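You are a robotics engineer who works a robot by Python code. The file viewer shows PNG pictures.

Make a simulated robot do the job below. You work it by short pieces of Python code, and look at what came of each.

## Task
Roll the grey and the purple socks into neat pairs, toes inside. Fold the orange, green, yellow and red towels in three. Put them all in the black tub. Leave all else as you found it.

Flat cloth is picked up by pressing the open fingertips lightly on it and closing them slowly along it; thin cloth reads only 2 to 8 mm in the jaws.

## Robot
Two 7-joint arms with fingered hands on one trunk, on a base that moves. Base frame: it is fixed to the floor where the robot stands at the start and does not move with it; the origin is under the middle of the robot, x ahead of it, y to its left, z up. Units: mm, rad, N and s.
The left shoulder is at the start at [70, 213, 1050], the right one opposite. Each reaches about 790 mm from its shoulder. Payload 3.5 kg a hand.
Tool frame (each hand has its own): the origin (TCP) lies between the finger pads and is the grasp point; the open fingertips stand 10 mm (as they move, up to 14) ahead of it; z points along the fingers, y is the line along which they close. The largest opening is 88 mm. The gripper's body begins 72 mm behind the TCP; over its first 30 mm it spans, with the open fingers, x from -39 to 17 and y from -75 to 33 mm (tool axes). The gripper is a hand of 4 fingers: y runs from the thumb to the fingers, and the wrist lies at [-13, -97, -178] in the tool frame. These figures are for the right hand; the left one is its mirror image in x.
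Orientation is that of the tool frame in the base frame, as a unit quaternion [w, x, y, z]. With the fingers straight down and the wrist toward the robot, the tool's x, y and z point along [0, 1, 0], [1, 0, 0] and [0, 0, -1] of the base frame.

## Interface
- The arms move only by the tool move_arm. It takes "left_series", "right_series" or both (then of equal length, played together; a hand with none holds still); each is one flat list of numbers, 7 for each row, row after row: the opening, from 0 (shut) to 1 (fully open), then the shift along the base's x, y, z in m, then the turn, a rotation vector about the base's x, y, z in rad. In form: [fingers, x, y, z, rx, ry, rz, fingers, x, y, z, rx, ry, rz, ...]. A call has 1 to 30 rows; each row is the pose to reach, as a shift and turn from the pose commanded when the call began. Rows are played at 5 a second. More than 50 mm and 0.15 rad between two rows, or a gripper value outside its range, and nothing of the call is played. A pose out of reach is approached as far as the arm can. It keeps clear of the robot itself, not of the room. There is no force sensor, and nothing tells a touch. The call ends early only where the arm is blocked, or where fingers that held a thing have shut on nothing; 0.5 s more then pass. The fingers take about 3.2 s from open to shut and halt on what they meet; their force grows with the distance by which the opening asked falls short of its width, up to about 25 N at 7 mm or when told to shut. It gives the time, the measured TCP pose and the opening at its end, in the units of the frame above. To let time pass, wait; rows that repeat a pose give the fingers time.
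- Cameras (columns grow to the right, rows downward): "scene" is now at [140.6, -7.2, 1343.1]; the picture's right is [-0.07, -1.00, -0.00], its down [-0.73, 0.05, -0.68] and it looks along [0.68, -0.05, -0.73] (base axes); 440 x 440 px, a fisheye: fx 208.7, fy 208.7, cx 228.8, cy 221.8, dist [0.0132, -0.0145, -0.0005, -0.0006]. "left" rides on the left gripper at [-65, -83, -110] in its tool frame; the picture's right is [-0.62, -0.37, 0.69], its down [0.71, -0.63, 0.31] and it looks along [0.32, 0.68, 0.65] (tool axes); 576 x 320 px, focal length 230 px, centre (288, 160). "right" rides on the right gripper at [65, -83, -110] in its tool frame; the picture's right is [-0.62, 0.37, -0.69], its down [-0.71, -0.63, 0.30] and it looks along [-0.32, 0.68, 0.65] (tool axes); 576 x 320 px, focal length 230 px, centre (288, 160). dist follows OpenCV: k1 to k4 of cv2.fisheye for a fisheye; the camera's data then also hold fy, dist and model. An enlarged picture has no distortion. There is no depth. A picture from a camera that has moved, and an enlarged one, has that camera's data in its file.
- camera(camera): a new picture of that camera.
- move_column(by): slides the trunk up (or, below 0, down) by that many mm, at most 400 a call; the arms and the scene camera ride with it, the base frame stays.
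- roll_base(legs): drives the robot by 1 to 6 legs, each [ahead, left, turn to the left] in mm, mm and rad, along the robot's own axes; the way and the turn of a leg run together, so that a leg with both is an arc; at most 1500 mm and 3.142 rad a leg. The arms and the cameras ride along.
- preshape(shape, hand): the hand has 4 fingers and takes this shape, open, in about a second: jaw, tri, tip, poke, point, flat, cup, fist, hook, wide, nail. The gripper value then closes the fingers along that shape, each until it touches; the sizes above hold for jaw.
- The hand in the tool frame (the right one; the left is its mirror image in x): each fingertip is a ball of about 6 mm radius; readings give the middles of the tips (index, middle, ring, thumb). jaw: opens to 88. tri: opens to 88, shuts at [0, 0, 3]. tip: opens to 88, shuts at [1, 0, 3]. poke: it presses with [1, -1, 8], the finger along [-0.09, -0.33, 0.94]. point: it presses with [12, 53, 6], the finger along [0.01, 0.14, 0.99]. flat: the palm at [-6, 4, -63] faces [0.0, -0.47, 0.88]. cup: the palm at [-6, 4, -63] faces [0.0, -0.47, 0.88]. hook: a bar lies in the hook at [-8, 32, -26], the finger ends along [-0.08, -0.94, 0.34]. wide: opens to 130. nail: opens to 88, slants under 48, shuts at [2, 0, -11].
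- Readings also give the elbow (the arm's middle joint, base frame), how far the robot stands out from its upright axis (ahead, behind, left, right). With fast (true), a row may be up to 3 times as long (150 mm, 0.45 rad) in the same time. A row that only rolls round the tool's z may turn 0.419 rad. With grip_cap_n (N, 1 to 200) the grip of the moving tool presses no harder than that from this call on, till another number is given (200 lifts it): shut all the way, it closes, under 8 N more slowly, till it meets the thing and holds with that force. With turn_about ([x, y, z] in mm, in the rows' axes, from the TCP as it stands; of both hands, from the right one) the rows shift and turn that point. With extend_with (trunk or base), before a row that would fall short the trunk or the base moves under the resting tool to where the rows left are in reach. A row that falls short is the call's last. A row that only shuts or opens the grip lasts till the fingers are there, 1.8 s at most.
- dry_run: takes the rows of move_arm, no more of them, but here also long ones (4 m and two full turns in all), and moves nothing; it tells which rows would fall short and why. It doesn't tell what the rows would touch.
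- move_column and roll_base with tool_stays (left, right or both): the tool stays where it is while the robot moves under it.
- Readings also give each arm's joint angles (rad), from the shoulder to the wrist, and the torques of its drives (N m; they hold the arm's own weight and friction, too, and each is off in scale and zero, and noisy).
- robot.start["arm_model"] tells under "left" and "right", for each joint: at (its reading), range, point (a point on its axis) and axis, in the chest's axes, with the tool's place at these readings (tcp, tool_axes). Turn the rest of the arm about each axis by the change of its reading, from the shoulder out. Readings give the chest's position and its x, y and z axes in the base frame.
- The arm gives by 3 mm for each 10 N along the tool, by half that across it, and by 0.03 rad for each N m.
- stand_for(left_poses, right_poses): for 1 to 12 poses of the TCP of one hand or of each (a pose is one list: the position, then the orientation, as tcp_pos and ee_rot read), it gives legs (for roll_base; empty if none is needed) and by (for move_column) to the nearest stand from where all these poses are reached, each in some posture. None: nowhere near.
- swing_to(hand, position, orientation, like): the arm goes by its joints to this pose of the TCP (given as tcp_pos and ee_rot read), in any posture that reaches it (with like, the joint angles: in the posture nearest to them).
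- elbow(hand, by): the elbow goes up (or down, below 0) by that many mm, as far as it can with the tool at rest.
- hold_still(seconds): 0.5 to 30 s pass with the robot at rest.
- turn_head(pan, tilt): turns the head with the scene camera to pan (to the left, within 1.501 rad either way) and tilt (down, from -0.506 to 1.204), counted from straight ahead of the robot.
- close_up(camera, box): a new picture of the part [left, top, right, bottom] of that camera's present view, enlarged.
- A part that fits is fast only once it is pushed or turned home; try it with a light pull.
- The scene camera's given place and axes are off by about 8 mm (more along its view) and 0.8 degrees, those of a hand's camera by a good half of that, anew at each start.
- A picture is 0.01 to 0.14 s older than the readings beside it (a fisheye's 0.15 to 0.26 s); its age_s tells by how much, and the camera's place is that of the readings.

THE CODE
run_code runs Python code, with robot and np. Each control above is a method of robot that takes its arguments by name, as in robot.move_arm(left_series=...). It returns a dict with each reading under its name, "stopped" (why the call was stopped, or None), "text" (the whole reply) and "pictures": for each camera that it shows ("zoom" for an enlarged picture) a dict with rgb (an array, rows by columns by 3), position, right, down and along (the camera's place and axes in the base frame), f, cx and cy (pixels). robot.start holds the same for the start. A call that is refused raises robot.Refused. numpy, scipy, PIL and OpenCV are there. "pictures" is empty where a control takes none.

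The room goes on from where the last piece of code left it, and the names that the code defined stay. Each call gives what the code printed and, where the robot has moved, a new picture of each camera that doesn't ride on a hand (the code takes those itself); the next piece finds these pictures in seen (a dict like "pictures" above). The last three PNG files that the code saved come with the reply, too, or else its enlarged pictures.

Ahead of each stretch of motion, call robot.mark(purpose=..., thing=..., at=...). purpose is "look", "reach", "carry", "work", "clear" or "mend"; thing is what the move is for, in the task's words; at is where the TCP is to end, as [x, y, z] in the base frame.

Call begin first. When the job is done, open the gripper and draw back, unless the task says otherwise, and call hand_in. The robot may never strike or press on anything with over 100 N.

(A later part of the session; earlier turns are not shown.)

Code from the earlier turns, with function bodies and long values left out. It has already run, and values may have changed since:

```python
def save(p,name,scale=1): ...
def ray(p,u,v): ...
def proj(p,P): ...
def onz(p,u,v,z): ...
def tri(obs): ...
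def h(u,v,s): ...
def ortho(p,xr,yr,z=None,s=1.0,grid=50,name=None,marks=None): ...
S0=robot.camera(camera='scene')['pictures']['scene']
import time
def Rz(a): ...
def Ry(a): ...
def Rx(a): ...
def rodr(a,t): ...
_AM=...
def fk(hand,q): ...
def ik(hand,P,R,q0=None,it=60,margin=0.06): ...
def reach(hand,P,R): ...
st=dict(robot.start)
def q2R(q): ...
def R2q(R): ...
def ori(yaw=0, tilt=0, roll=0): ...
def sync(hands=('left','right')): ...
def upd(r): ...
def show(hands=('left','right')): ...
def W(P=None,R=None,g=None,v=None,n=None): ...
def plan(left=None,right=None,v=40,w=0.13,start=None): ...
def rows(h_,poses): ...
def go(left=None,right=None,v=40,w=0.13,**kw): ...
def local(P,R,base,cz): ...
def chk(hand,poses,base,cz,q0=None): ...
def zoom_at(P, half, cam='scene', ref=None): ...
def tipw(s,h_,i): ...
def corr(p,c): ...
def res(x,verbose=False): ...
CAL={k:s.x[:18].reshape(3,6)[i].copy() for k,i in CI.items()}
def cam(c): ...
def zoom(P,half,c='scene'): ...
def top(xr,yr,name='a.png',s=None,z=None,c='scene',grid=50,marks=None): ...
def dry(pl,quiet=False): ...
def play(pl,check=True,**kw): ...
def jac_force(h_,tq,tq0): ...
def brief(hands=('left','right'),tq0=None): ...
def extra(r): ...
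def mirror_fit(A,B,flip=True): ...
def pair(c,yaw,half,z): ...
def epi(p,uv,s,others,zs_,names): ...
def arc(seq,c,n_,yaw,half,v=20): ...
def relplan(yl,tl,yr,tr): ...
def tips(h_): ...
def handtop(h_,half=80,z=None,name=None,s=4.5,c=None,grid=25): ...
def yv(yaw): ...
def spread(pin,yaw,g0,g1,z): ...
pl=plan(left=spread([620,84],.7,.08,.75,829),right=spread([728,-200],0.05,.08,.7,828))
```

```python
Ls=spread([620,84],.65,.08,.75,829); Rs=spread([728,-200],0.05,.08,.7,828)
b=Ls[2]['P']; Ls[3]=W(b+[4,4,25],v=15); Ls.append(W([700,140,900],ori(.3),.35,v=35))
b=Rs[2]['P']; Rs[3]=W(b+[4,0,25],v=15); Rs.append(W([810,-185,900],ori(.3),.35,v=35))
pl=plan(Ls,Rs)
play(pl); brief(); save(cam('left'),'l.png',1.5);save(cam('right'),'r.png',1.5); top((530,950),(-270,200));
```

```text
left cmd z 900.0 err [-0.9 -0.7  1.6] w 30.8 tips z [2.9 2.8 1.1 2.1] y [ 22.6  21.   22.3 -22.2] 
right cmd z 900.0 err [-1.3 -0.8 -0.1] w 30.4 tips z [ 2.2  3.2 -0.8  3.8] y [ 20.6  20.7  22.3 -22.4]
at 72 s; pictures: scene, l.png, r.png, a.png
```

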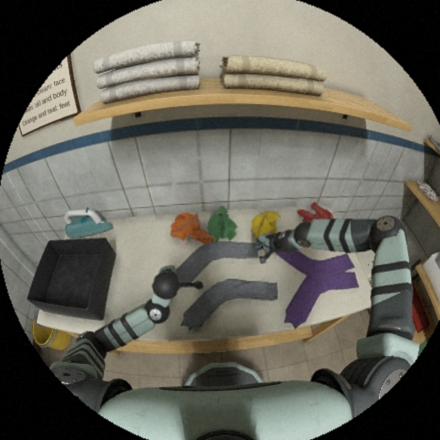

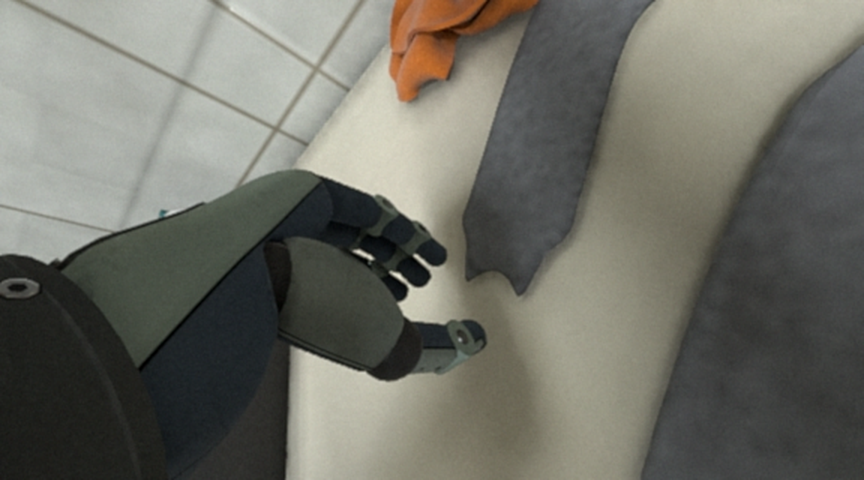

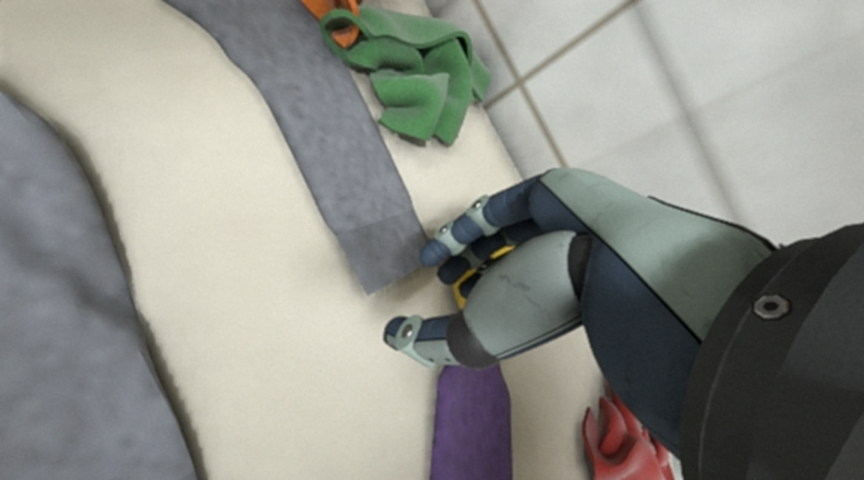

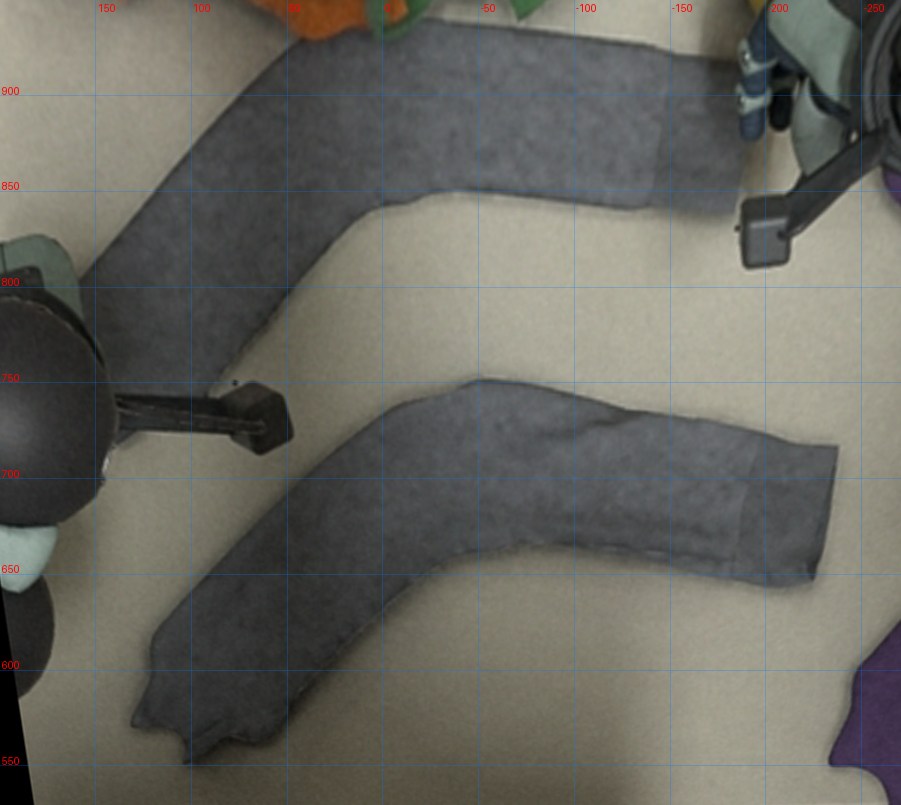

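```python
T=mirror_fit([(748,179),(719,145),(917,-195),(841,-185),(941,-20)],[(571,131),(549,101),(716,-238),(641,-228),(751,-62)],flip=False)
pL,pR=np.array([748,131.]),np.array([862,-162.])
# the finger contacts keep their hold on the main sheet
fL,fR=pL+yv(.38)[:2]*12,pR+yv(.15)[:2]*12
tL,tR=T(fL),T(fR); hN=T((937,18)); print(tL,tR,hN,np.linalg.norm(fL-fR))
u=(tL-tR)/np.linalg.norm(tL-tR); nN=np.array([u[1],-u[0]]); yawN=np.arctan2(nN[1],nN[0]); dh=(hN-tL)@nN; print(yawN,dh)
robot.mark(purpose='reach',thing='far grey sock',at=[*pL,829])
go(left=[W([*pL,850],ori(.38),.28,v=25),W([*pL,829],v=8),W(g=0,n=5)],right=[W([*pR,850],ori(.15),.28,v=25),W([*pR,828],v=8),W(g=0,n=5)],grip_cap_n=10); brief()
robot.mark(purpose='carry',thing='far grey sock',at=[*tL,835])
dyaw=yawN-np.arctan2(-(pL-pR)[0],(pL-pR)[1])
go(left=[W([*(pL-nN*5),870],v=15),W([*(pL-nN*30),935],ori(.38,.15),v=25),W([*(tL+nN*(dh-45)),965],ori(.38+dyaw,.3),v=20)],
   right=[W([*(pR-nN*5),870],v=15),W([*(pR-nN*30),935],ori(.2,.15),v=25),W([*(tR+nN*(dh-45)),965],ori(.25+dyaw,.3),v=20)]); brief()
save(cam('left'),'l.png',1.5);save(cam('right'),'r.png',1.5); top((530,950),(-270,200));
```

```text
fit res [ 8.4 10.5  6.3  3.2  8.2]
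[579.99170555  95.31726116] [ 678.18091297 -206.23435738] [751.07772765 -31.79326779] 317.1348279484483
0.31478647731070014 123.32415532255428
left cmd z 829.0 err [-0.8 -0.6  2.9] w 11.8 tips z [2.  1.7 0.9 0.1] y [ 9.1  9.7  7.7 -3.7] 
right cmd z 828.0 err [-0.2 -0.2  1.6] w 12.8 tips z [ 1.7  2.7 -0.8  0.4] y [ 8.8  9.5  7.7 -3.6] 
left cmd z 965.0 err [-1.3 -0.6  1.7] w 4.3 tips z [2.2 2.9 1.2 1.2] y [ 9.1  6.9  2.2 -4.1] 
right cmd z 965.0 err [-1.4 -0.4  0.1] w 9.2 tips z [ 2.8  2.2 -0.6  0.1] y [ 8.8  8.7  4.9 -3.3]
at 80 s; pictures: scene, l.png, r.png, a.png
```

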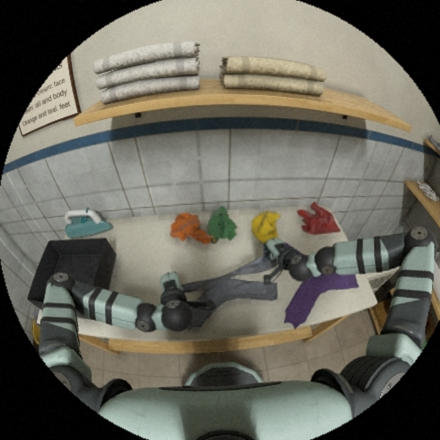

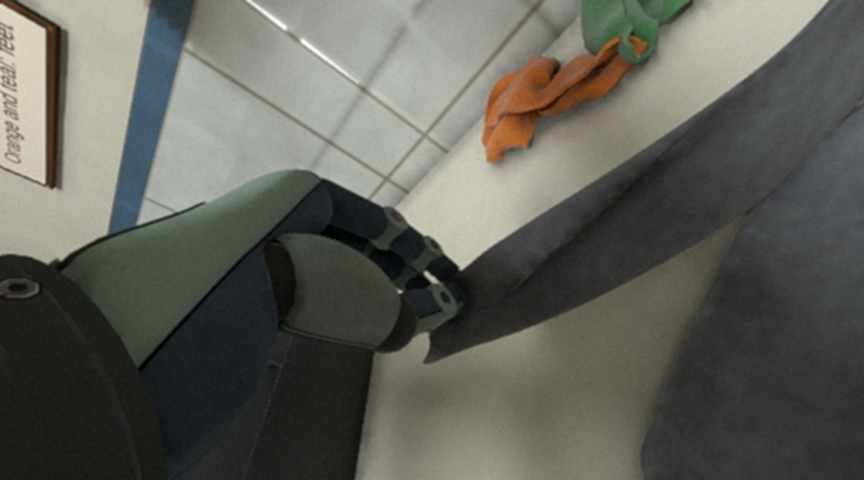

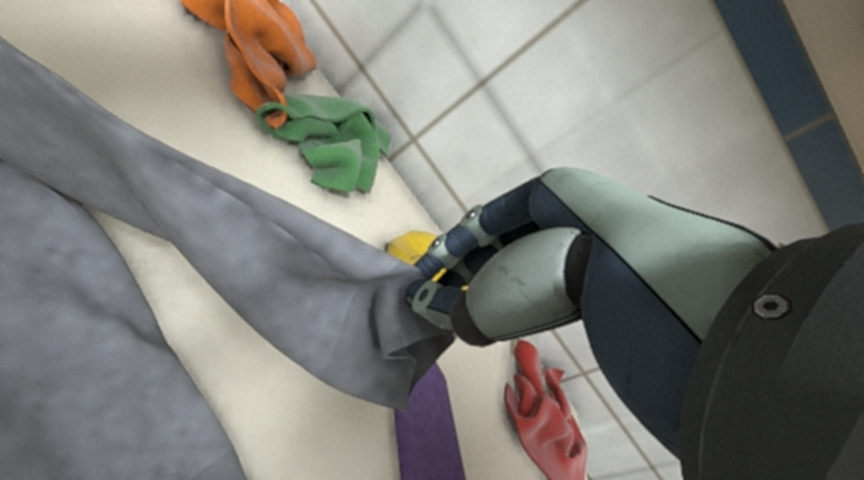

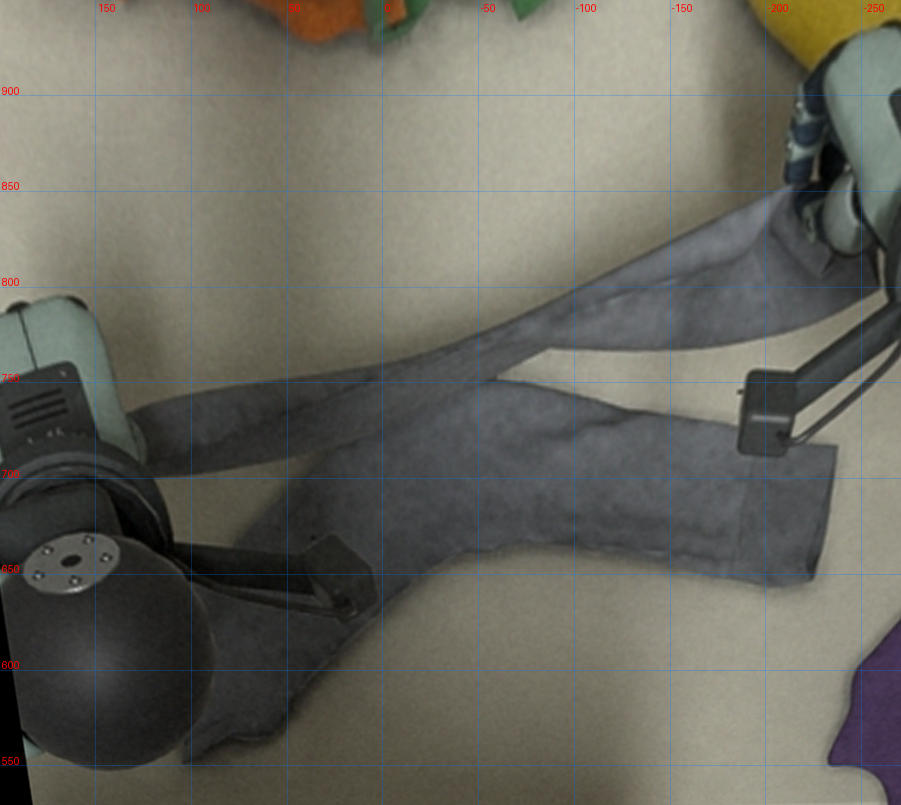

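```python
Ls=[];Rs=[]
for off,z,t in [(42,935,.3),(13,892,.3),(0,858,.25),(-3,840,.2)]:
    Ls.append(W([*(tL+nN*off),z],ori(.28,t),v=14)); Rs.append(W([*(tR+nN*off),z],ori(.25,t),v=14))
go(Ls,Rs); brief()
Nc=[(571,131),(551,102),(716,-238),(645,-227),(751,-55),(660,-40),(617,121),(563,57)]
save(cam('left'),'l.png',1.5);save(cam('right'),'r.png',1.5); top((510,850),(-290,180),marks=Nc);
```

```text
left cmd z 840.0 err [-0.9 -1.   1.2] w 4.3 tips z [2.7 2.9 1.2 1.2] y [ 7.3  6.9  2.2 -4.1] 
right cmd z 840.0 err [-1.3 -1.   0.9] w 9.2 tips z [ 2.8  2.2 -0.6 -0.7] y [ 8.8  8.7  4.9 -2.7]
at 83 s; pictures: scene, l.png, r.png, a.png
```

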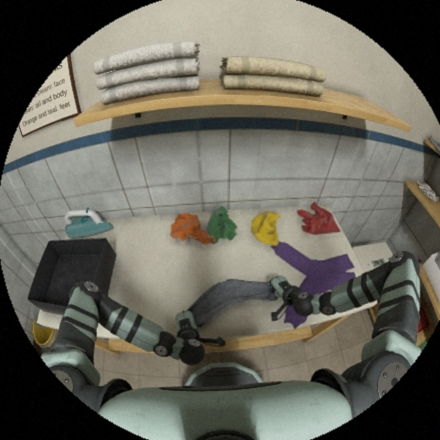

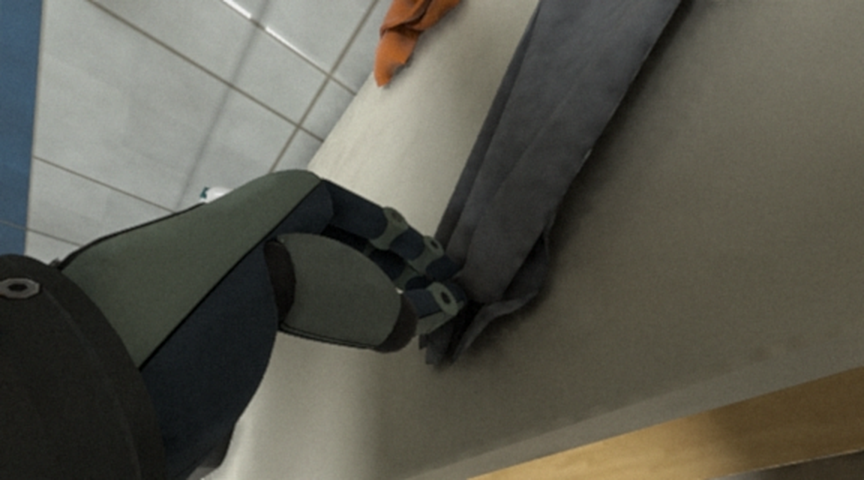

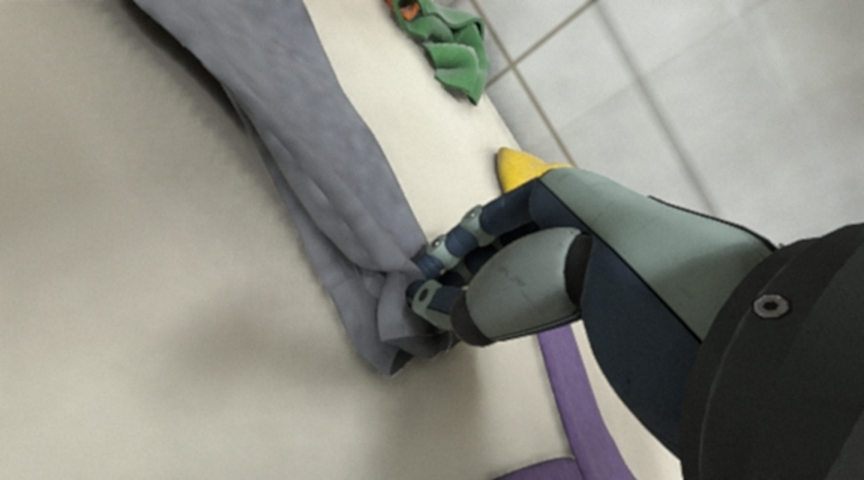

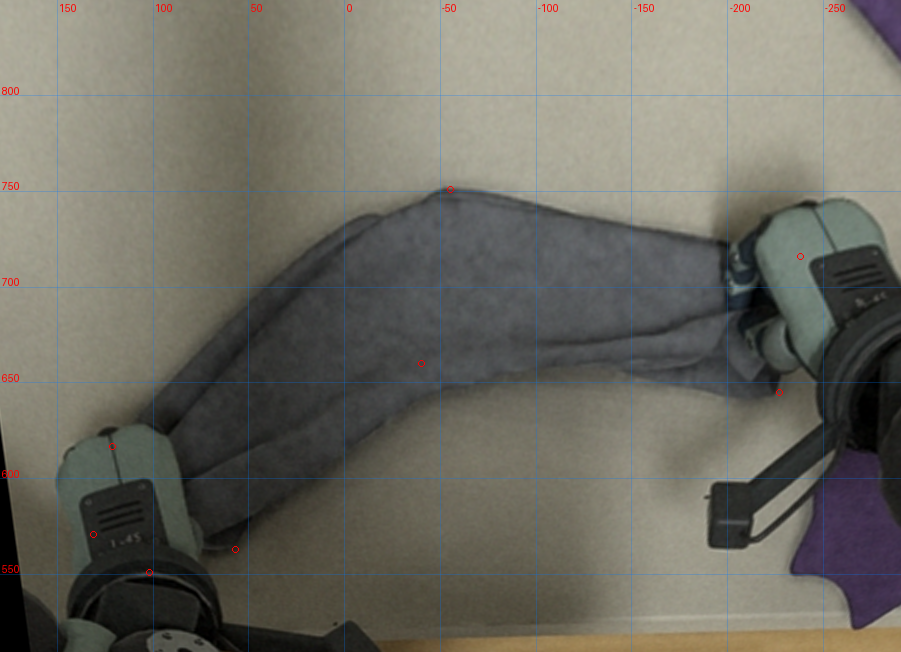

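```python
robot.mark(purpose='clear',thing='far grey sock',at=[600,130,930])
aL=np.r_[tL+[3,4],833]; aR=np.r_[tR+[-3,0],832]
go(left=[W(aL,ori(.35,.05),v=6),W(aL-yv(.35)*14,g=.42,n=7),W(aL-yv(.35)*10+[0,0,30],v=15),W([610,170,920],ori(-.3,0),.5,v=30)],
   right=[W(aR,ori(.15,.05),v=6),W(aR-yv(.15)*14,g=.42,n=7),W(aR-yv(.15)*10+[0,0,30],v=15),W([700,-260,930],ori(.2,0),.5,v=30)],grip_cap_n=200); brief()
save(cam('left'),'l.png',1.5);save(cam('right'),'r.png',1.5); top((510,850),(-290,180),marks=Nc);
```

```text
DRY: left hand would fall short: row 17, 18 (row 17: joint 7 at its end (1 is at the shoulder); short by 15.0 mm and 0.087 rad; another posture of the arm reaches the last pose; with extend_with the robot looks for a place from which the rows are in reach)
Traceback (most recent call last):
  File "code43", line 4, in <module>
    go(left=[W(aL,ori(.35,.05),v=6),W(aL-yv(.35)*14,g=.42,n=7),W(aL-yv(.35)*10+[0,0,30],v=15),W([610,170,920],ori(-.3,0),.5,v=30)],
    ~~^^^^^^^^^^^^^^^^^^^^^^^^^^^^^^^^^^^^^^^^^^^^^^^^^^^^^^^^^^^^^^^^^^^^^^^^^^^^^^^^^^^^^^^^^^^^^^^^^^^^^^^^^^^^^^^^^^^^^^^^^^^^^
  File "code7", line 60, in go
    def go(left=None,right=None,v=40,w=0.13,**kw): return play(plan(left,right,v,w),**kw)
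                                                          ~~~~^^^^^^^^^^^^^^^^^^^^^^^^^^^
  File "code14", line 13, in play
    if check and not dry(pl,True): raise RuntimeError('would fall short')
                                   ^^^^^^^^^^^^^^^^^^^^^^^^^^^^^^^^^^^^^^
RuntimeError: would fall short
at 83 s; pictures: scene
```

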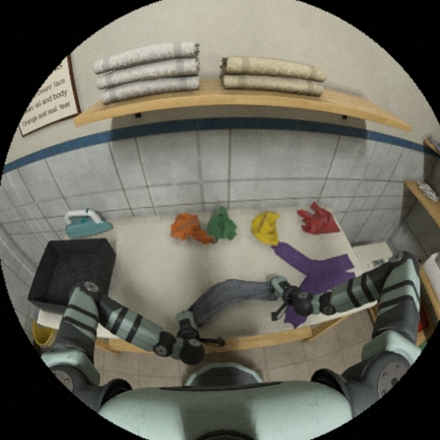

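```python
show()
go(left=[W(aL,ori(.35,.05),v=6),W(aL-yv(.35)*14,g=.42,n=7),W(aL-yv(.35)*10+[0,0,30],v=15),W([630,150,920],ori(.2,0),.5,v=30)],
   right=[W(aR,ori(.15,.05),v=6),W(aR-yv(.15)*14,g=.42,n=7),W(aR-yv(.15)*10+[0,0,30],v=15),W([700,-260,930],ori(.2,0),.5,v=30)],grip_cap_n=200); show()
save(cam('left'),'l.png',1.5);save(cam('right'),'r.png',1.5); top((510,850),(-290,180),marks=Nc);
```

```text
left tcp [576.2  93.4 841.2] err [-0.9 -1.   1.2] rot err [-0.004  0.     0.003] w 4.3 
   q [1.093, 0.461, 0.901, 2.138, -0.255, 1.798, -1.03] tq [9.55, -0.03, 3.13, 3.97, -0.28, 0.27, 0.09]
right tcp [ 674.  -208.2  840.9] err [-1.3 -1.   0.9] rot err [ 0.003 -0.007 -0.005] w 9.2 
   q [1.489, 0.871, 0.548, 1.995, -0.431, 0.763, -1.489] tq [9.33, 1.24, 2.33, 2.57, -0.76, 0.01, -0.1]
t 82.7 base [227.9, -1.1, -0.005] chest [231.0, -0.9, 1260.2] stopped None
left tcp [629.4 149.5 921.4] err [-0.6 -0.5  1.4] rot err [-0.002  0.001  0.004] w 43.2 
   q [0.611, 0.785, 1.749, 2.3, -0.862, 1.682, -2.4] tq [7.83, 2.87, 4.01, 4.09, -0.25, -0.41, 0.07]
right tcp [ 698.9 -260.6  930.6] err [-1.1 -0.6  0.6] rot err [ 0.001  0.002 -0.003] w 43.0 
   q [1.937, 1.035, 0.675, 2.061, 0.433, 0.483, -1.018] tq [9.59, -1.95, 3.8, 0.59, -0.59, 0.19, -0.13]
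t 86.6 base [227.9, -1.1, -0.005] chest [230.9, -0.6, 1259.5] stopped None
at 87 s; pictures: scene, l.png, r.png, a.png
```

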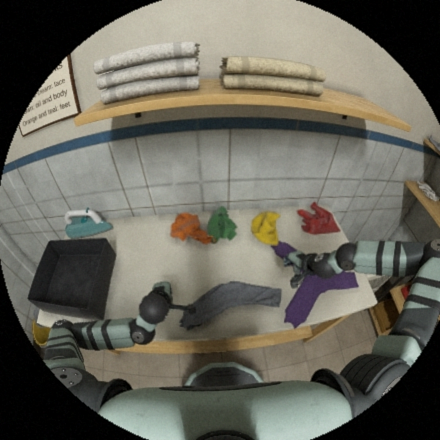

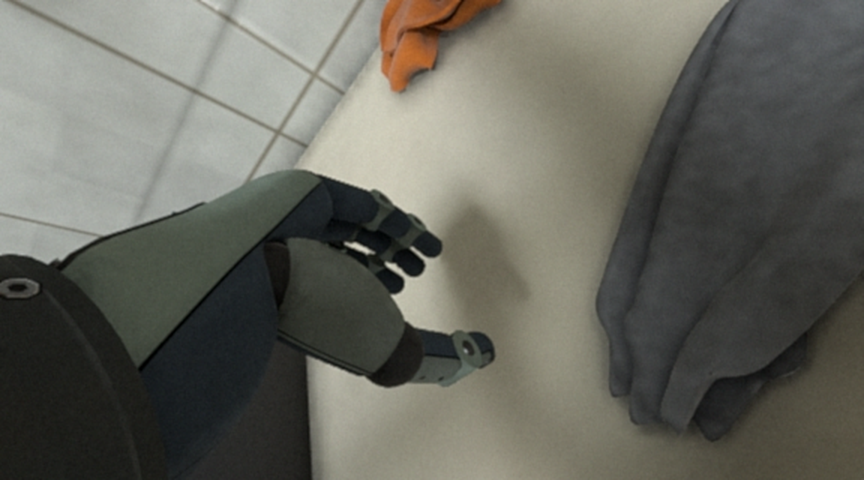

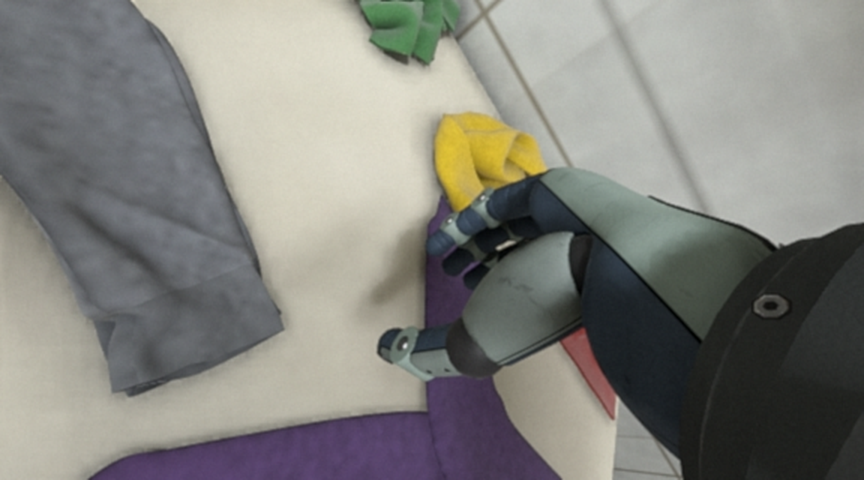

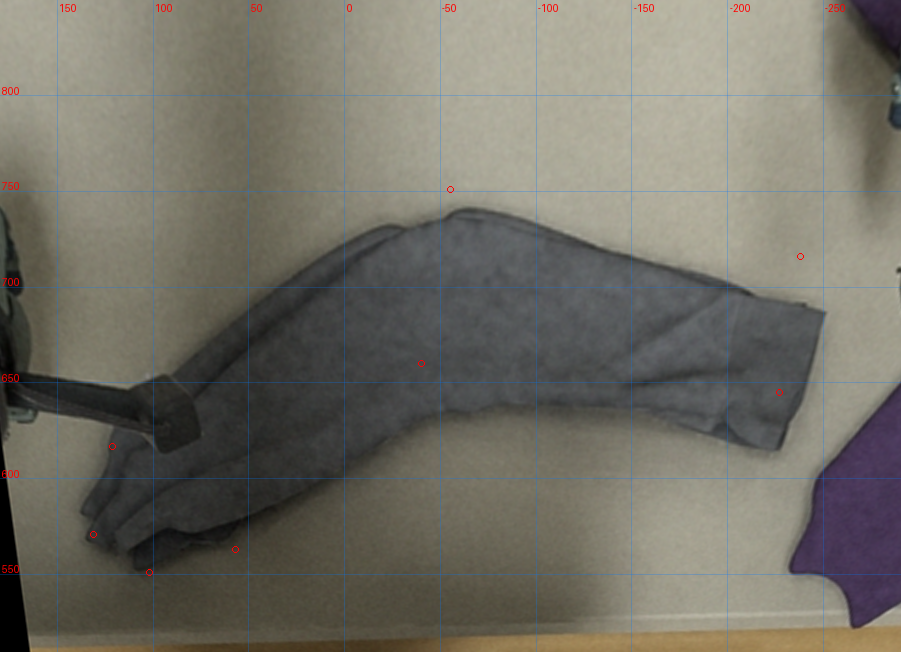

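```python
path=[((575,110),-.93),((630,50),-.95),((680,-25),-1.3),((680,-100),-1.7),((652,-230),-1.77)]
def margin(hand,q):
    rg=_AM[hand]['rg']; return float(np.min(np.minimum(q-rg[:,0],rg[:,1]-q)))
def score(hand,poses,base,cz,q0):
    q=np.array(q0,float); worst=0; ms=[]
    for P,R in poses:
        p,r=local(P,R,base,cz); q,e=ik(hand,p,r,q,it=40,margin=0.15); worst=max(worst,e)
        if e>0.05: return 1+e
    return worst
poses=[]
for i,(p,yw) in enumerate(path):
    for t in ((.5,-.2,-.9) if i%2==0 else (-.9,-.2,.5)): poses.append((np.r_[p,845],ori(yw,t)))
q0=[1.6,0.6,0.3,1.7,0.0,0.6,0]
t0=time.time()
for cz in (1160,1260):
  for hd in (0,-.35,-.7):
    print('cz',cz,'hd',hd)
    for bx in (220,150,80):
        print(bx,[round(score('left',poses,[bx,by,hd],cz,q0),2) for by in (100,0,-100,-200,-300)])
print(time.time()-t0)
```

```text
cz 1160 hd 0
220 [np.float64(1.13), np.float64(1.15), np.float64(1.07), np.float64(1.11), np.float64(0.0)]
150 [np.float64(1.22), np.float64(1.24), np.float64(1.07), np.float64(1.17), np.float64(0.0)]
80 [np.float64(1.13), np.float64(1.27), np.float64(1.31), np.float64(1.12), np.float64(1.08)]
cz 1160 hd -0.35
220 [np.float64(1.09), np.float64(1.06), np.float64(1.09), np.float64(0.0), np.float64(1.16)]
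150 [np.float64(1.2), np.float64(1.06), np.float64(1.08), np.float64(0.0), np.float64(1.07)]
80 [np.float64(1.13), np.float64(1.06), np.float64(1.27), np.float64(0.0), np.float64(0.0)]
cz 1160 hd -0.7
220 [np.float64(1.15), np.float64(1.25), np.float64(1.11), np.float64(1.18), np.float64(1.55)]
150 [np.float64(1.06), np.float64(1.08), np.float64(1.16), np.float64(1.32), np.float64(1.48)]
80 [np.float64(1.37), np.float64(0.0), np.float64(1.07), np.float64(1.24), np.float64(1.41)]
cz 1260 hd 0
220 [np.float64(1.16), np.float64(1.18), np.float64(1.1), np.float64(1.13), np.float64(0.0)]
150 [np.float64(1.06), np.float64(1.19), np.float64(1.27), np.float64(1.19), np.float64(1.06)]
80 [np.float64(1.18), np.float64(1.4), np.float64(1.23), np.float64(1.09), np.float64(1.07)]
cz 1260 hd -0.35
220 [np.float64(1.1), np.float64(1.29), np.float64(1.06), np.float64(0.0), np.float64(1.37)]
150 [np.float64(1.24), np.float64(1.29), np.float64(1.12), np.float64(0.0), np.float64(0.0)]
80 [np.float64(1.32), np.float64(1.41), np.float64(1.24), np.float64(0.0), np.float64(1.07)]
cz 1260 hd -0.7
220 [np.float64(1.22), np.float64(0.04), np.float64(0.0), np.float64(0.0), np.float64(0.02)]
150 [np.float64(1.23), np.float64(1.06), np.float64(0.0), np.float64(0.0), np.float64(1.11)]
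80 [np.float64(1.09), np.float64(1.08), np.float64(0.0), np.float64(0.0), np.float64(0.0)]
1.338989019393921
at 87 s; pictures: none, as the robot has not moved
```

```python
S=cam('scene'); save(S,'a.png',2.2)
ortho(corr(S0,CAL['scene']),(-300,1000),(-1400,0),z=0,s=.6,grid=100,name='b.png')
ortho(corr(robot.start['pictures']['scene'],CAL['scene']),(-300,1000),(-1400,0),z=0,s=.6,grid=100,name='b.png')
ortho(S,(-300,1000),(-1400,0),z=0,s=.6,grid=100,name='c.png')
for b in ([150,-200,-.5],[130,-200,-.55],[150,-170,-.6]): print(b,score('left',poses,b,1260,q0))
```

```text
[150, -200, -0.5] 0.0019104124721628514
[130, -200, -0.55] 1.2349905879225076
[150, -170, -0.6] 0.0014058919263782539
at 87 s; pictures: a.png, b.png, c.png
```

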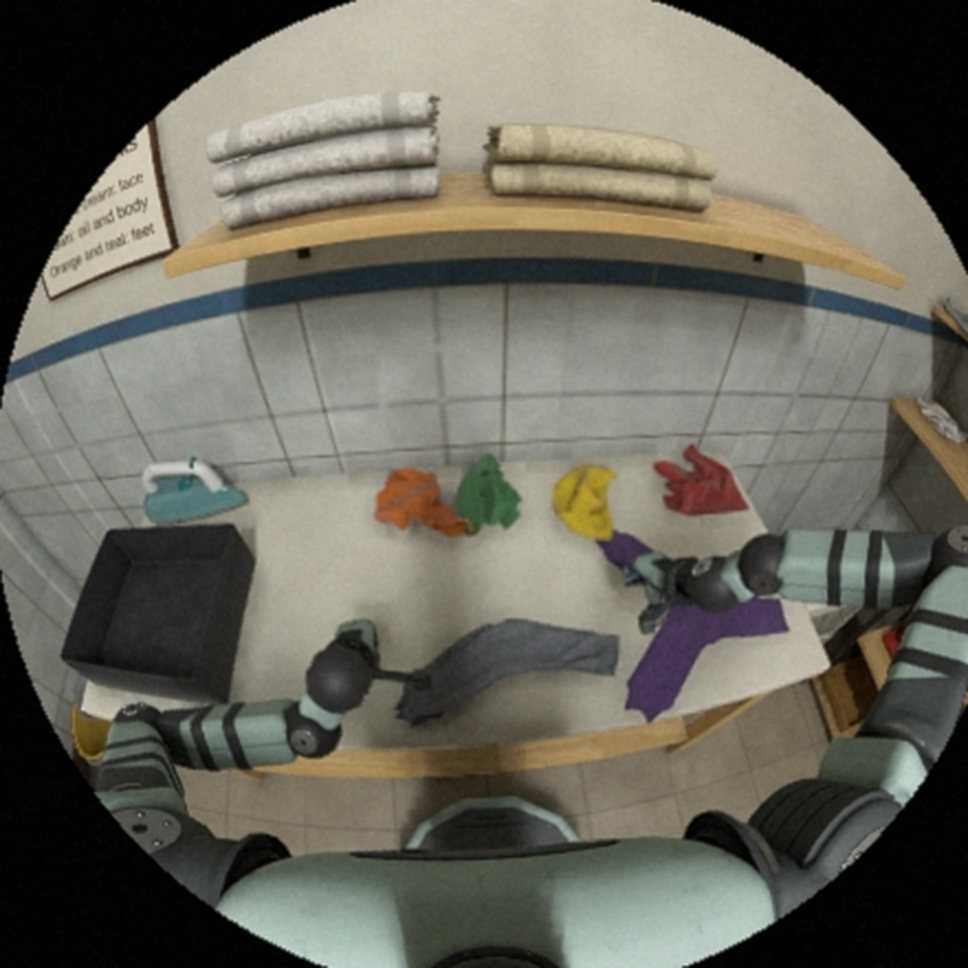

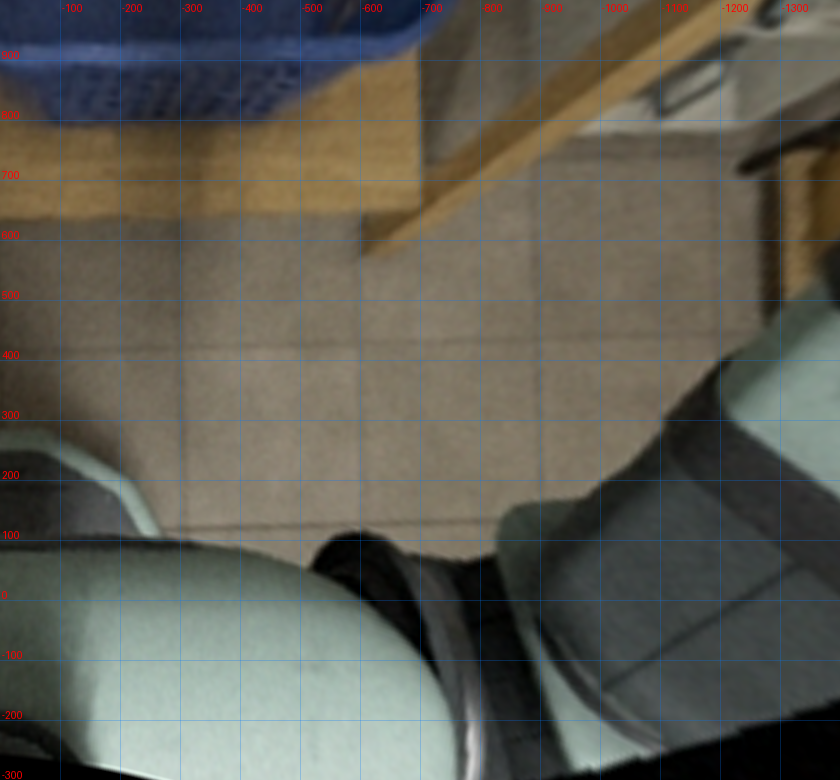

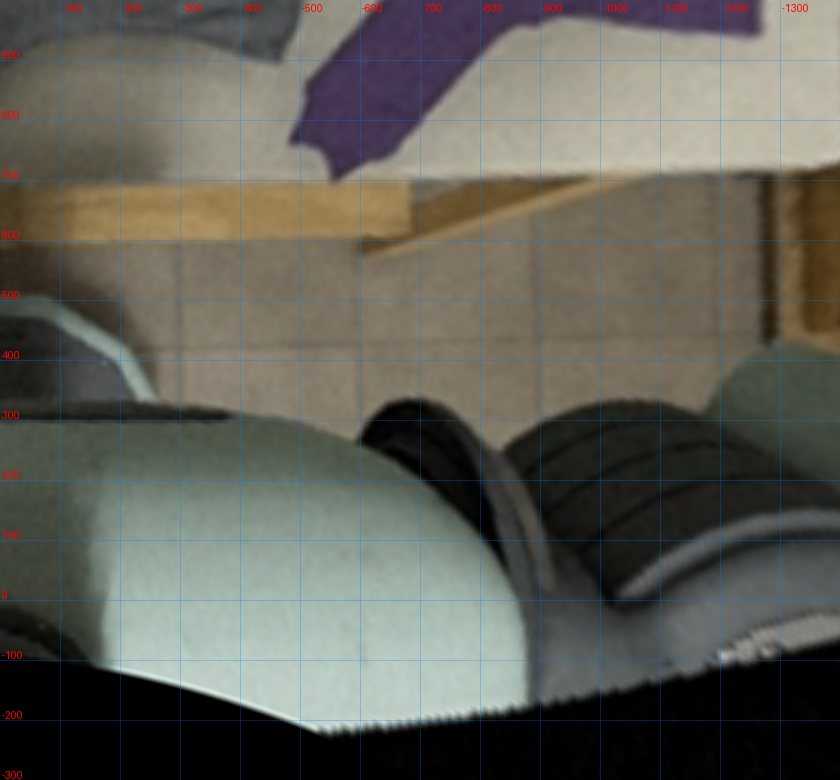

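```python
def leg_to(x,y,hd):
    bx,by,bh=st['robot x, y, heading']; d=Rz(-bh)[:2,:2]@np.array([x-bx,y-by]); w=hd-bh
    if abs(w)>1e-3:
        V=np.array([[np.sin(w),-(1-np.cos(w))],[1-np.cos(w),np.sin(w)]])/w; d=np.linalg.solve(V,d)
    return [float(d[0]),float(d[1]),float(w)]
def drive(x,y,hd,**kw):
    r=upd(robot.roll_base(legs=[leg_to(x,y,hd)],**kw)); ex=extra(r)
    if ex or r['stopped']: print('MSG',ex,r['stopped'])
    sync(); print('base',st['robot x, y, heading'])
robot.mark(purpose='reach',thing='toes of the grey socks',at=[577,108,832])
drive(150,-170,-.6)
upd(robot.turn_head(pan=0.65,tilt=0.95)); show()
pl=plan(left=[W([570,-80,930],ori(-.75,.15),.4),W([560,120,890],ori(-.93,.1),.3)])
dry(pl)
top((510,850),(-290,180),marks=Nc);
```

```text
base [152.8, -170.2, -0.6]
left tcp [ 565.8 -269.8  921.1] err [ 0.9  0.7 -0.2] rot err [-0.001  0.002  0.   ] w 43.2 
   q [0.614, 0.787, 1.745, 2.3, -0.859, 1.681, -2.393] tq [7.72, 2.19, 3.87, 4.12, -0.22, -0.34, 0.05]
right tcp [ 394.4 -648.9  930.5] err [0.9 0.7 0.4] rot err [-0.001  0.002  0.   ] w 43.0 
   q [1.936, 1.035, 0.675, 2.061, 0.433, 0.485, -1.018] tq [9.49, -2.33, 4.07, 0.76, -0.49, 0.21, -0.08]
t 90.6 base [152.8, -170.2, -0.6] chest [151.3, -171.9, 1259.6] stopped None
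DRY: left hand would fall short: row 3, 4, 5, 6, 7, 8, 9, 10, 11 (row 3: joint 3, 4, 7 at its end (1 is at the shoulder); short by 39.0 mm and 0.087 rad; another posture of the arm reaches the last pose; with extend_with the robot looks for a place from which the rows are in reach)
at 91 s; pictures: scene, a.png
```

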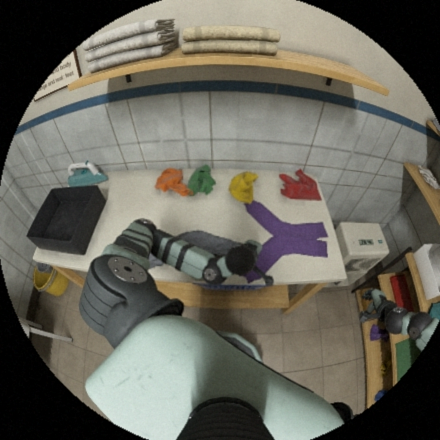

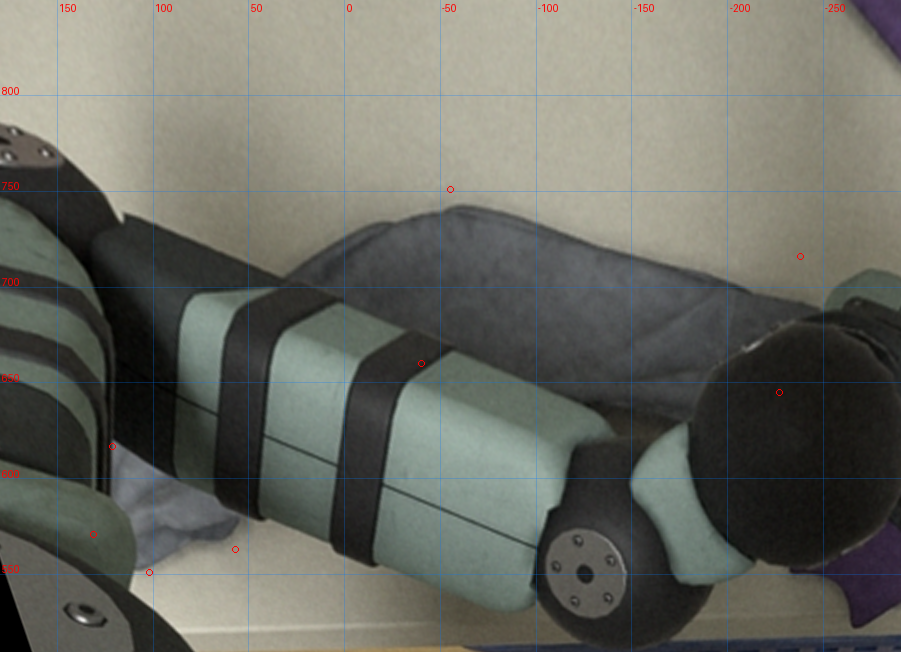

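```python
rng=np.random.default_rng(0)
def postures(hand,P,R,n=40):
    base=st['robot x, y, heading']; cp=np.array(st['chest position']); B=Rz(base[2]); p=B.T@(np.array(P,float)-cp); r=B.T@R
    rg=_AM[hand]['rg']; out=[]
    for i in range(n):
        q,e=ik(hand,p,r,rng.uniform(rg[:,0],rg[:,1])*0.6+0.4*rg.mean(1),it=80,margin=0.1)
        if e<0.005: out.append((margin(hand,q),q,(B@fk(hand,q)[2][3]+cp)))
    out.sort(key=lambda a:-a[0]); return out
for P,R in [([560,120,910],ori(-.93,.1)),([600,85,845],ori(-.93,-.9)),([600,85,845],ori(-.93,.5)),([660,-200,845],ori(-1.77,.5)),([660,-200,845],ori(-1.77,-.9))]:
    o=postures('left',P,R); print(P,len(o))
    for m,q,el in o[:3]: print('  ',round(m,2),q.round(2),el.round())
```

```text
[560, 120, 910] 23
   0.51 [-0.16  1.97  1.47  2.   -0.96 -0.24 -1.86] [ 496.  194. 1347.]
   0.49 [ 0.45  2.05  1.17  2.03 -0.58 -0.31 -1.98] [ 433.  227. 1355.]
   0.48 [ 0.5   2.06  1.15  2.03 -0.54 -0.32 -1.99] [ 427.  229. 1355.]
[600, 85, 845] 33
   0.71 [ 2.01  1.07  0.13  1.79  0.75 -0.08 -1.35] [ 591.   98. 1295.]
   0.71 [ 2.    1.07  0.13  1.78  0.76 -0.07 -1.35] [ 590.   99. 1294.]
   0.7 [ 1.77  0.33 -0.63  1.82 -0.36 -0.16 -0.81] [ 616.  -95. 1292.]
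[600, 85, 845] 17
   0.55 [ 1.75  2.01  0.15  1.62 -0.63 -0.6  -2.06] [ 384.  253. 1209.]
   0.48 [ 1.81  1.83 -0.17  1.56 -0.98 -0.5  -1.88] [ 430.  241. 1213.]
   0.29 [ 2.07  1.72 -0.58  1.52 -1.18 -0.41 -1.79] [ 456.  229. 1209.]
[660, -200, 845] 23
   0.99 [ 1.21  1.07  0.84  1.38 -0.48 -0.71 -1.97] [ 586.   90. 1186.]
   0.97 [ 1.16  1.1   0.97  1.39 -0.37 -0.72 -2.03] [ 582.   98. 1182.]
   0.96 [ 1.23  1.06  0.81  1.37 -0.5  -0.7  -1.95] [ 588.   88. 1187.]
[660, -200, 845] 27
   0.62 [ 1.69  0.23  0.54  1.42  0.85 -0.27 -1.55] [ 597. -155. 1271.]
   0.61 [ 1.71  0.21  0.49  1.42  0.8  -0.28 -1.53] [ 595. -160. 1275.]
   0.58 [ 1.67  0.25  0.58  1.4   0.89 -0.24 -1.58] [ 600. -150. 1267.]
at 91 s; pictures: none, as the robot has not moved
```

```python
def swing(hand,P,R,like=None):
    kw=dict(like=[float(a) for a in like]) if like is not None else {}
    r=upd(robot.swing_to(hand=hand,position=[float(a) for a in P],orientation=R2q(R),**kw)); ex=extra(r)
    if ex or r['stopped']: print('MSG',ex,r['stopped'])
    sync([hand])
swing('left',[562,118,905],ori(-.93,.1),[1.3,1.7,0.45,1.95,-0.3,-0.3,-1.8]); show(['left'])
Lc=handtop('left',half=100,s=4,c=[610,70],z=826); save(Lc,'b.png',1.5); top((510,850),(-290,180),marks=Nc);
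```

```text
left tcp [561.9 118.4 905.1] err [0. 0. 0.] rot err [0. 0. 0.] w 43.4 
   q [1.059, 2.204, 1.0, 2.032, -0.058, -0.347, -2.147] tq [-3.31, 4.98, 3.12, 0.68, -0.85, -0.37, 0.1]
t 93.7 base [152.8, -170.2, -0.6] chest [150.5, -170.2, 1260.4] stopped None
at 94 s; pictures: scene, l.png, b.png, a.png
```

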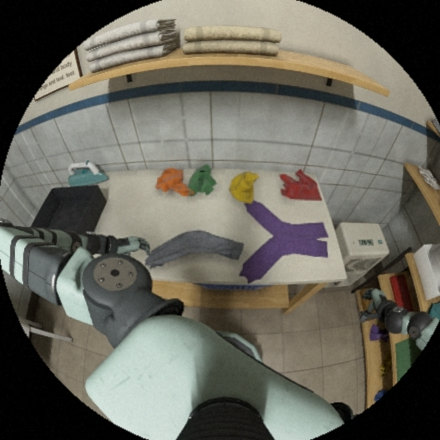

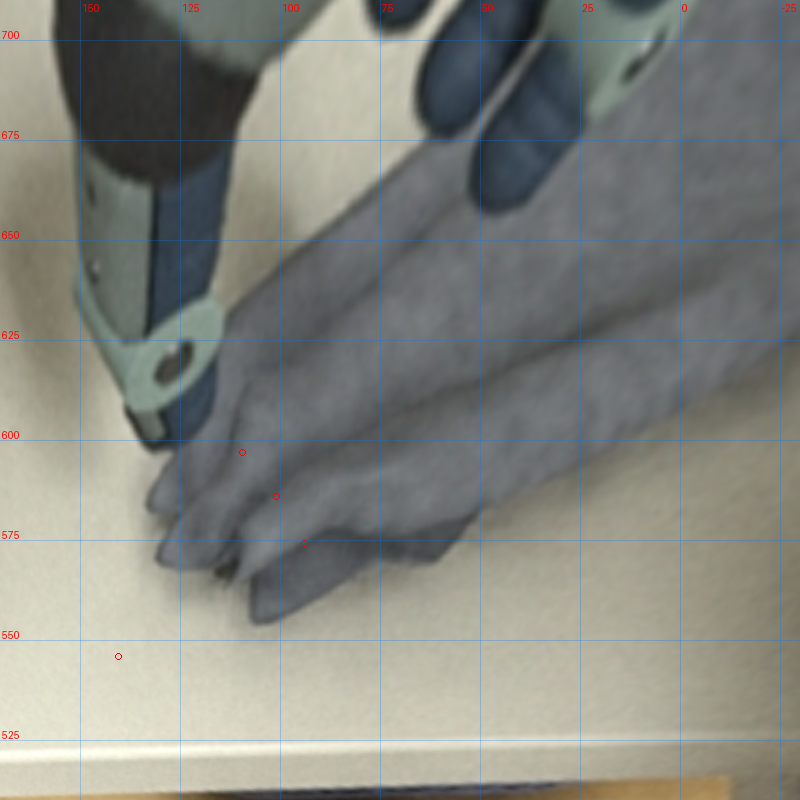

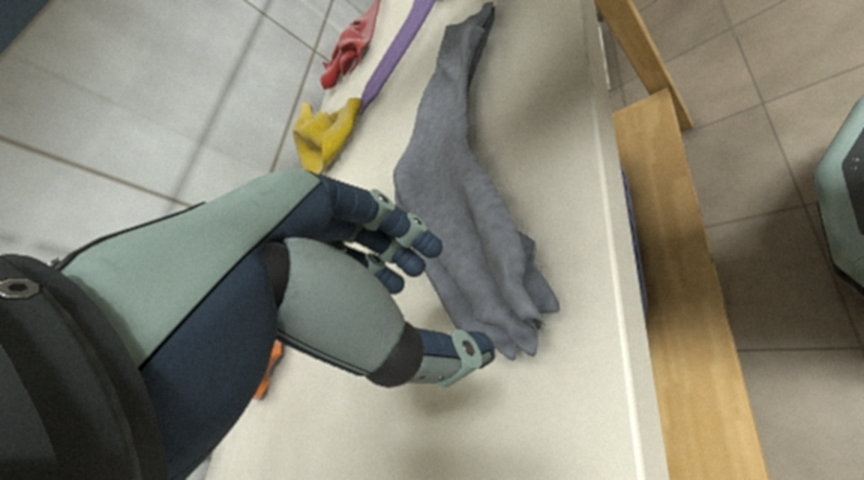

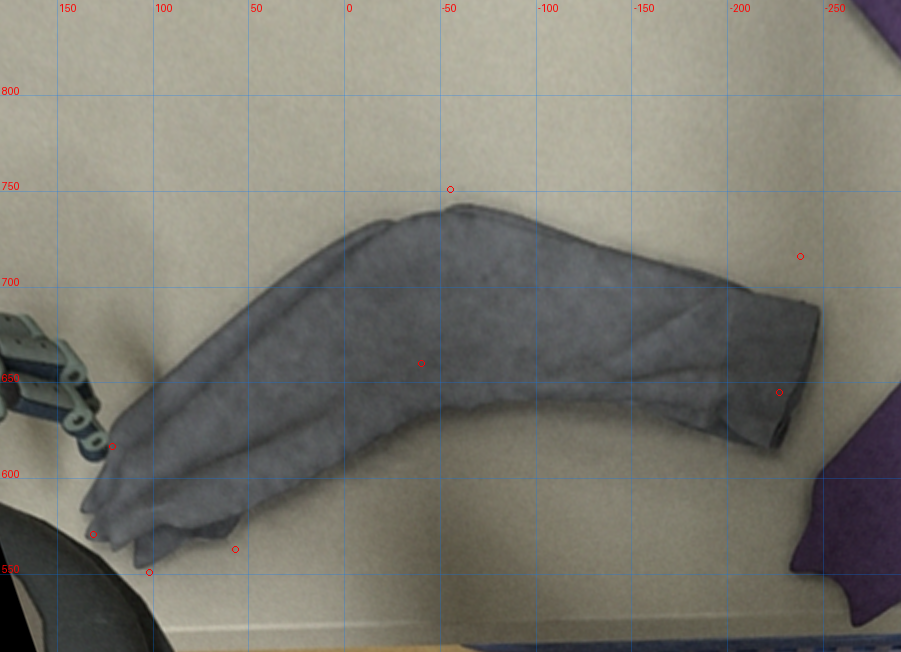

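```python
yw=-.98; d=yv(yw); p0=np.array([587,97,0.])
go(left=[W(p0+[0,0,855],ori(yw),.33,v=25),W(p0+[0,0,830],v=8),W(p0+d*8+[0,0,830],g=0,n=6)],grip_cap_n=12); brief(['left'])
robot.mark(purpose='work',thing='grey socks',at=list(p0+d*70+[0,0,845]))
go(left=[W(p0+d*16+[0,0,858],ori(yw,-.3),v=10)]); brief(['left'])
def looks(c,half=70):
    save(cam('left'),'l.png',1.5); save(zoom(c,half),'a.png',2)
looks([600,85,840])
```

```text
left cmd z 830.0 err [ 0.7 -0.9  2.6] w 12.3 tips z [2.  1.7 0.5 0.7] y [ 7.5 10.7  7.6 -5.2] 
left cmd z 858.0 err [ 1.3 -0.1  0.1] w 7.3 tips z [ 3.   2.2 -0.4  1.6] y [ 8.7  8.8  5.  -4.4]
at 98 s; pictures: scene, l.png, a.png
```

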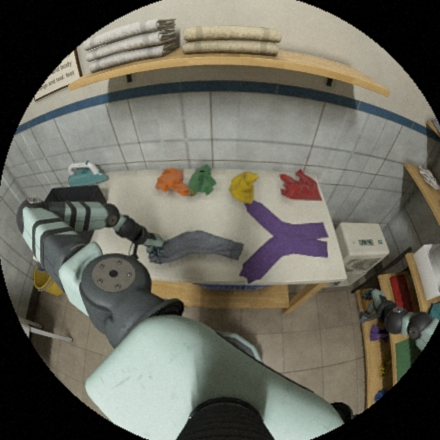

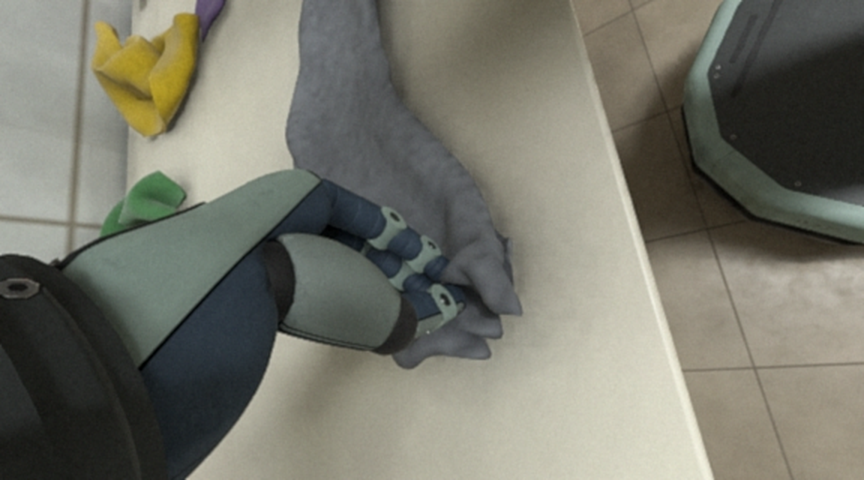

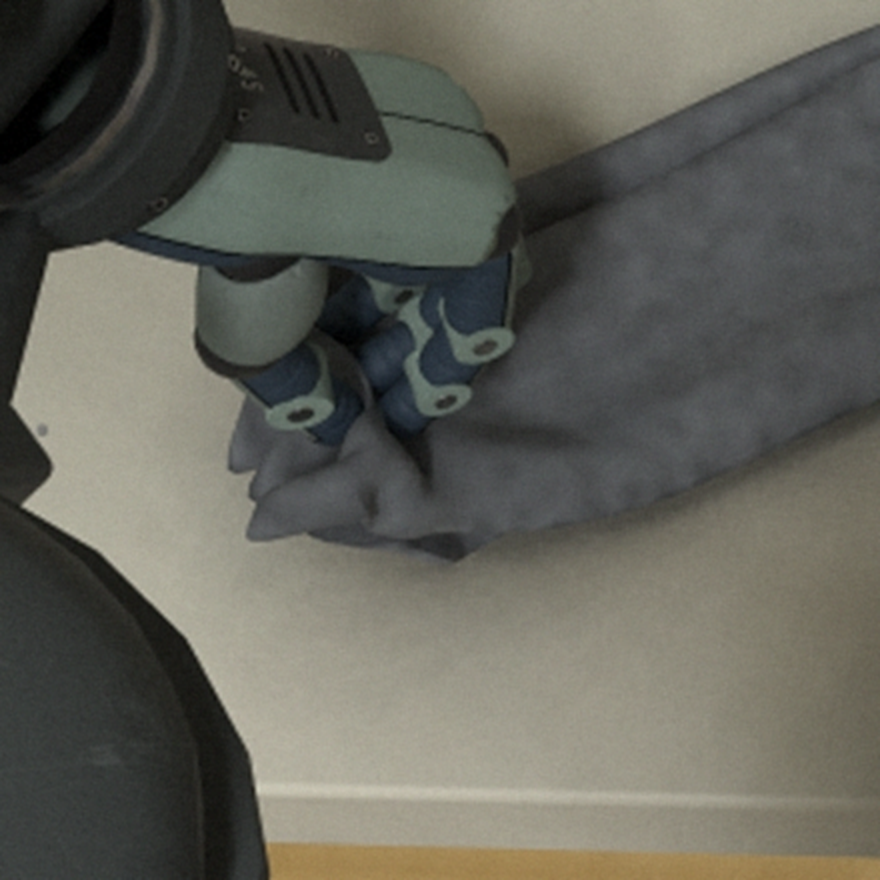

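```python
Lc=cam('left'); zs=zoom([600,85,840],70)
for a_,b_ in [((232,470),(490,357)),((252,497),(500,335)),((249,538),(520,314)),((460,560),(508,238))]:
    print(tri([(zs,*h(*a_,2)),(Lc,*h(*b_,1.5))]))
print(st['left_tcp_pos'])
r=robot.close_up(camera='left',box=[250,140,370,260]); save(r['pictures']['zoom'],'l.png',1.8)
```

```text
(array([582.1, 109.8, 854.6]), [0.9, 0.9])
(array([574.1, 101.4, 859. ]), [1.2, 1.2])
(array([560.4,  94.4, 869.9]), [1.7, 1.7])
(array([573.4,  61.3, 832.7]), [1.6, 1.6])
[597.2, 83.6, 858.1]
at 98 s; pictures: l.png
```

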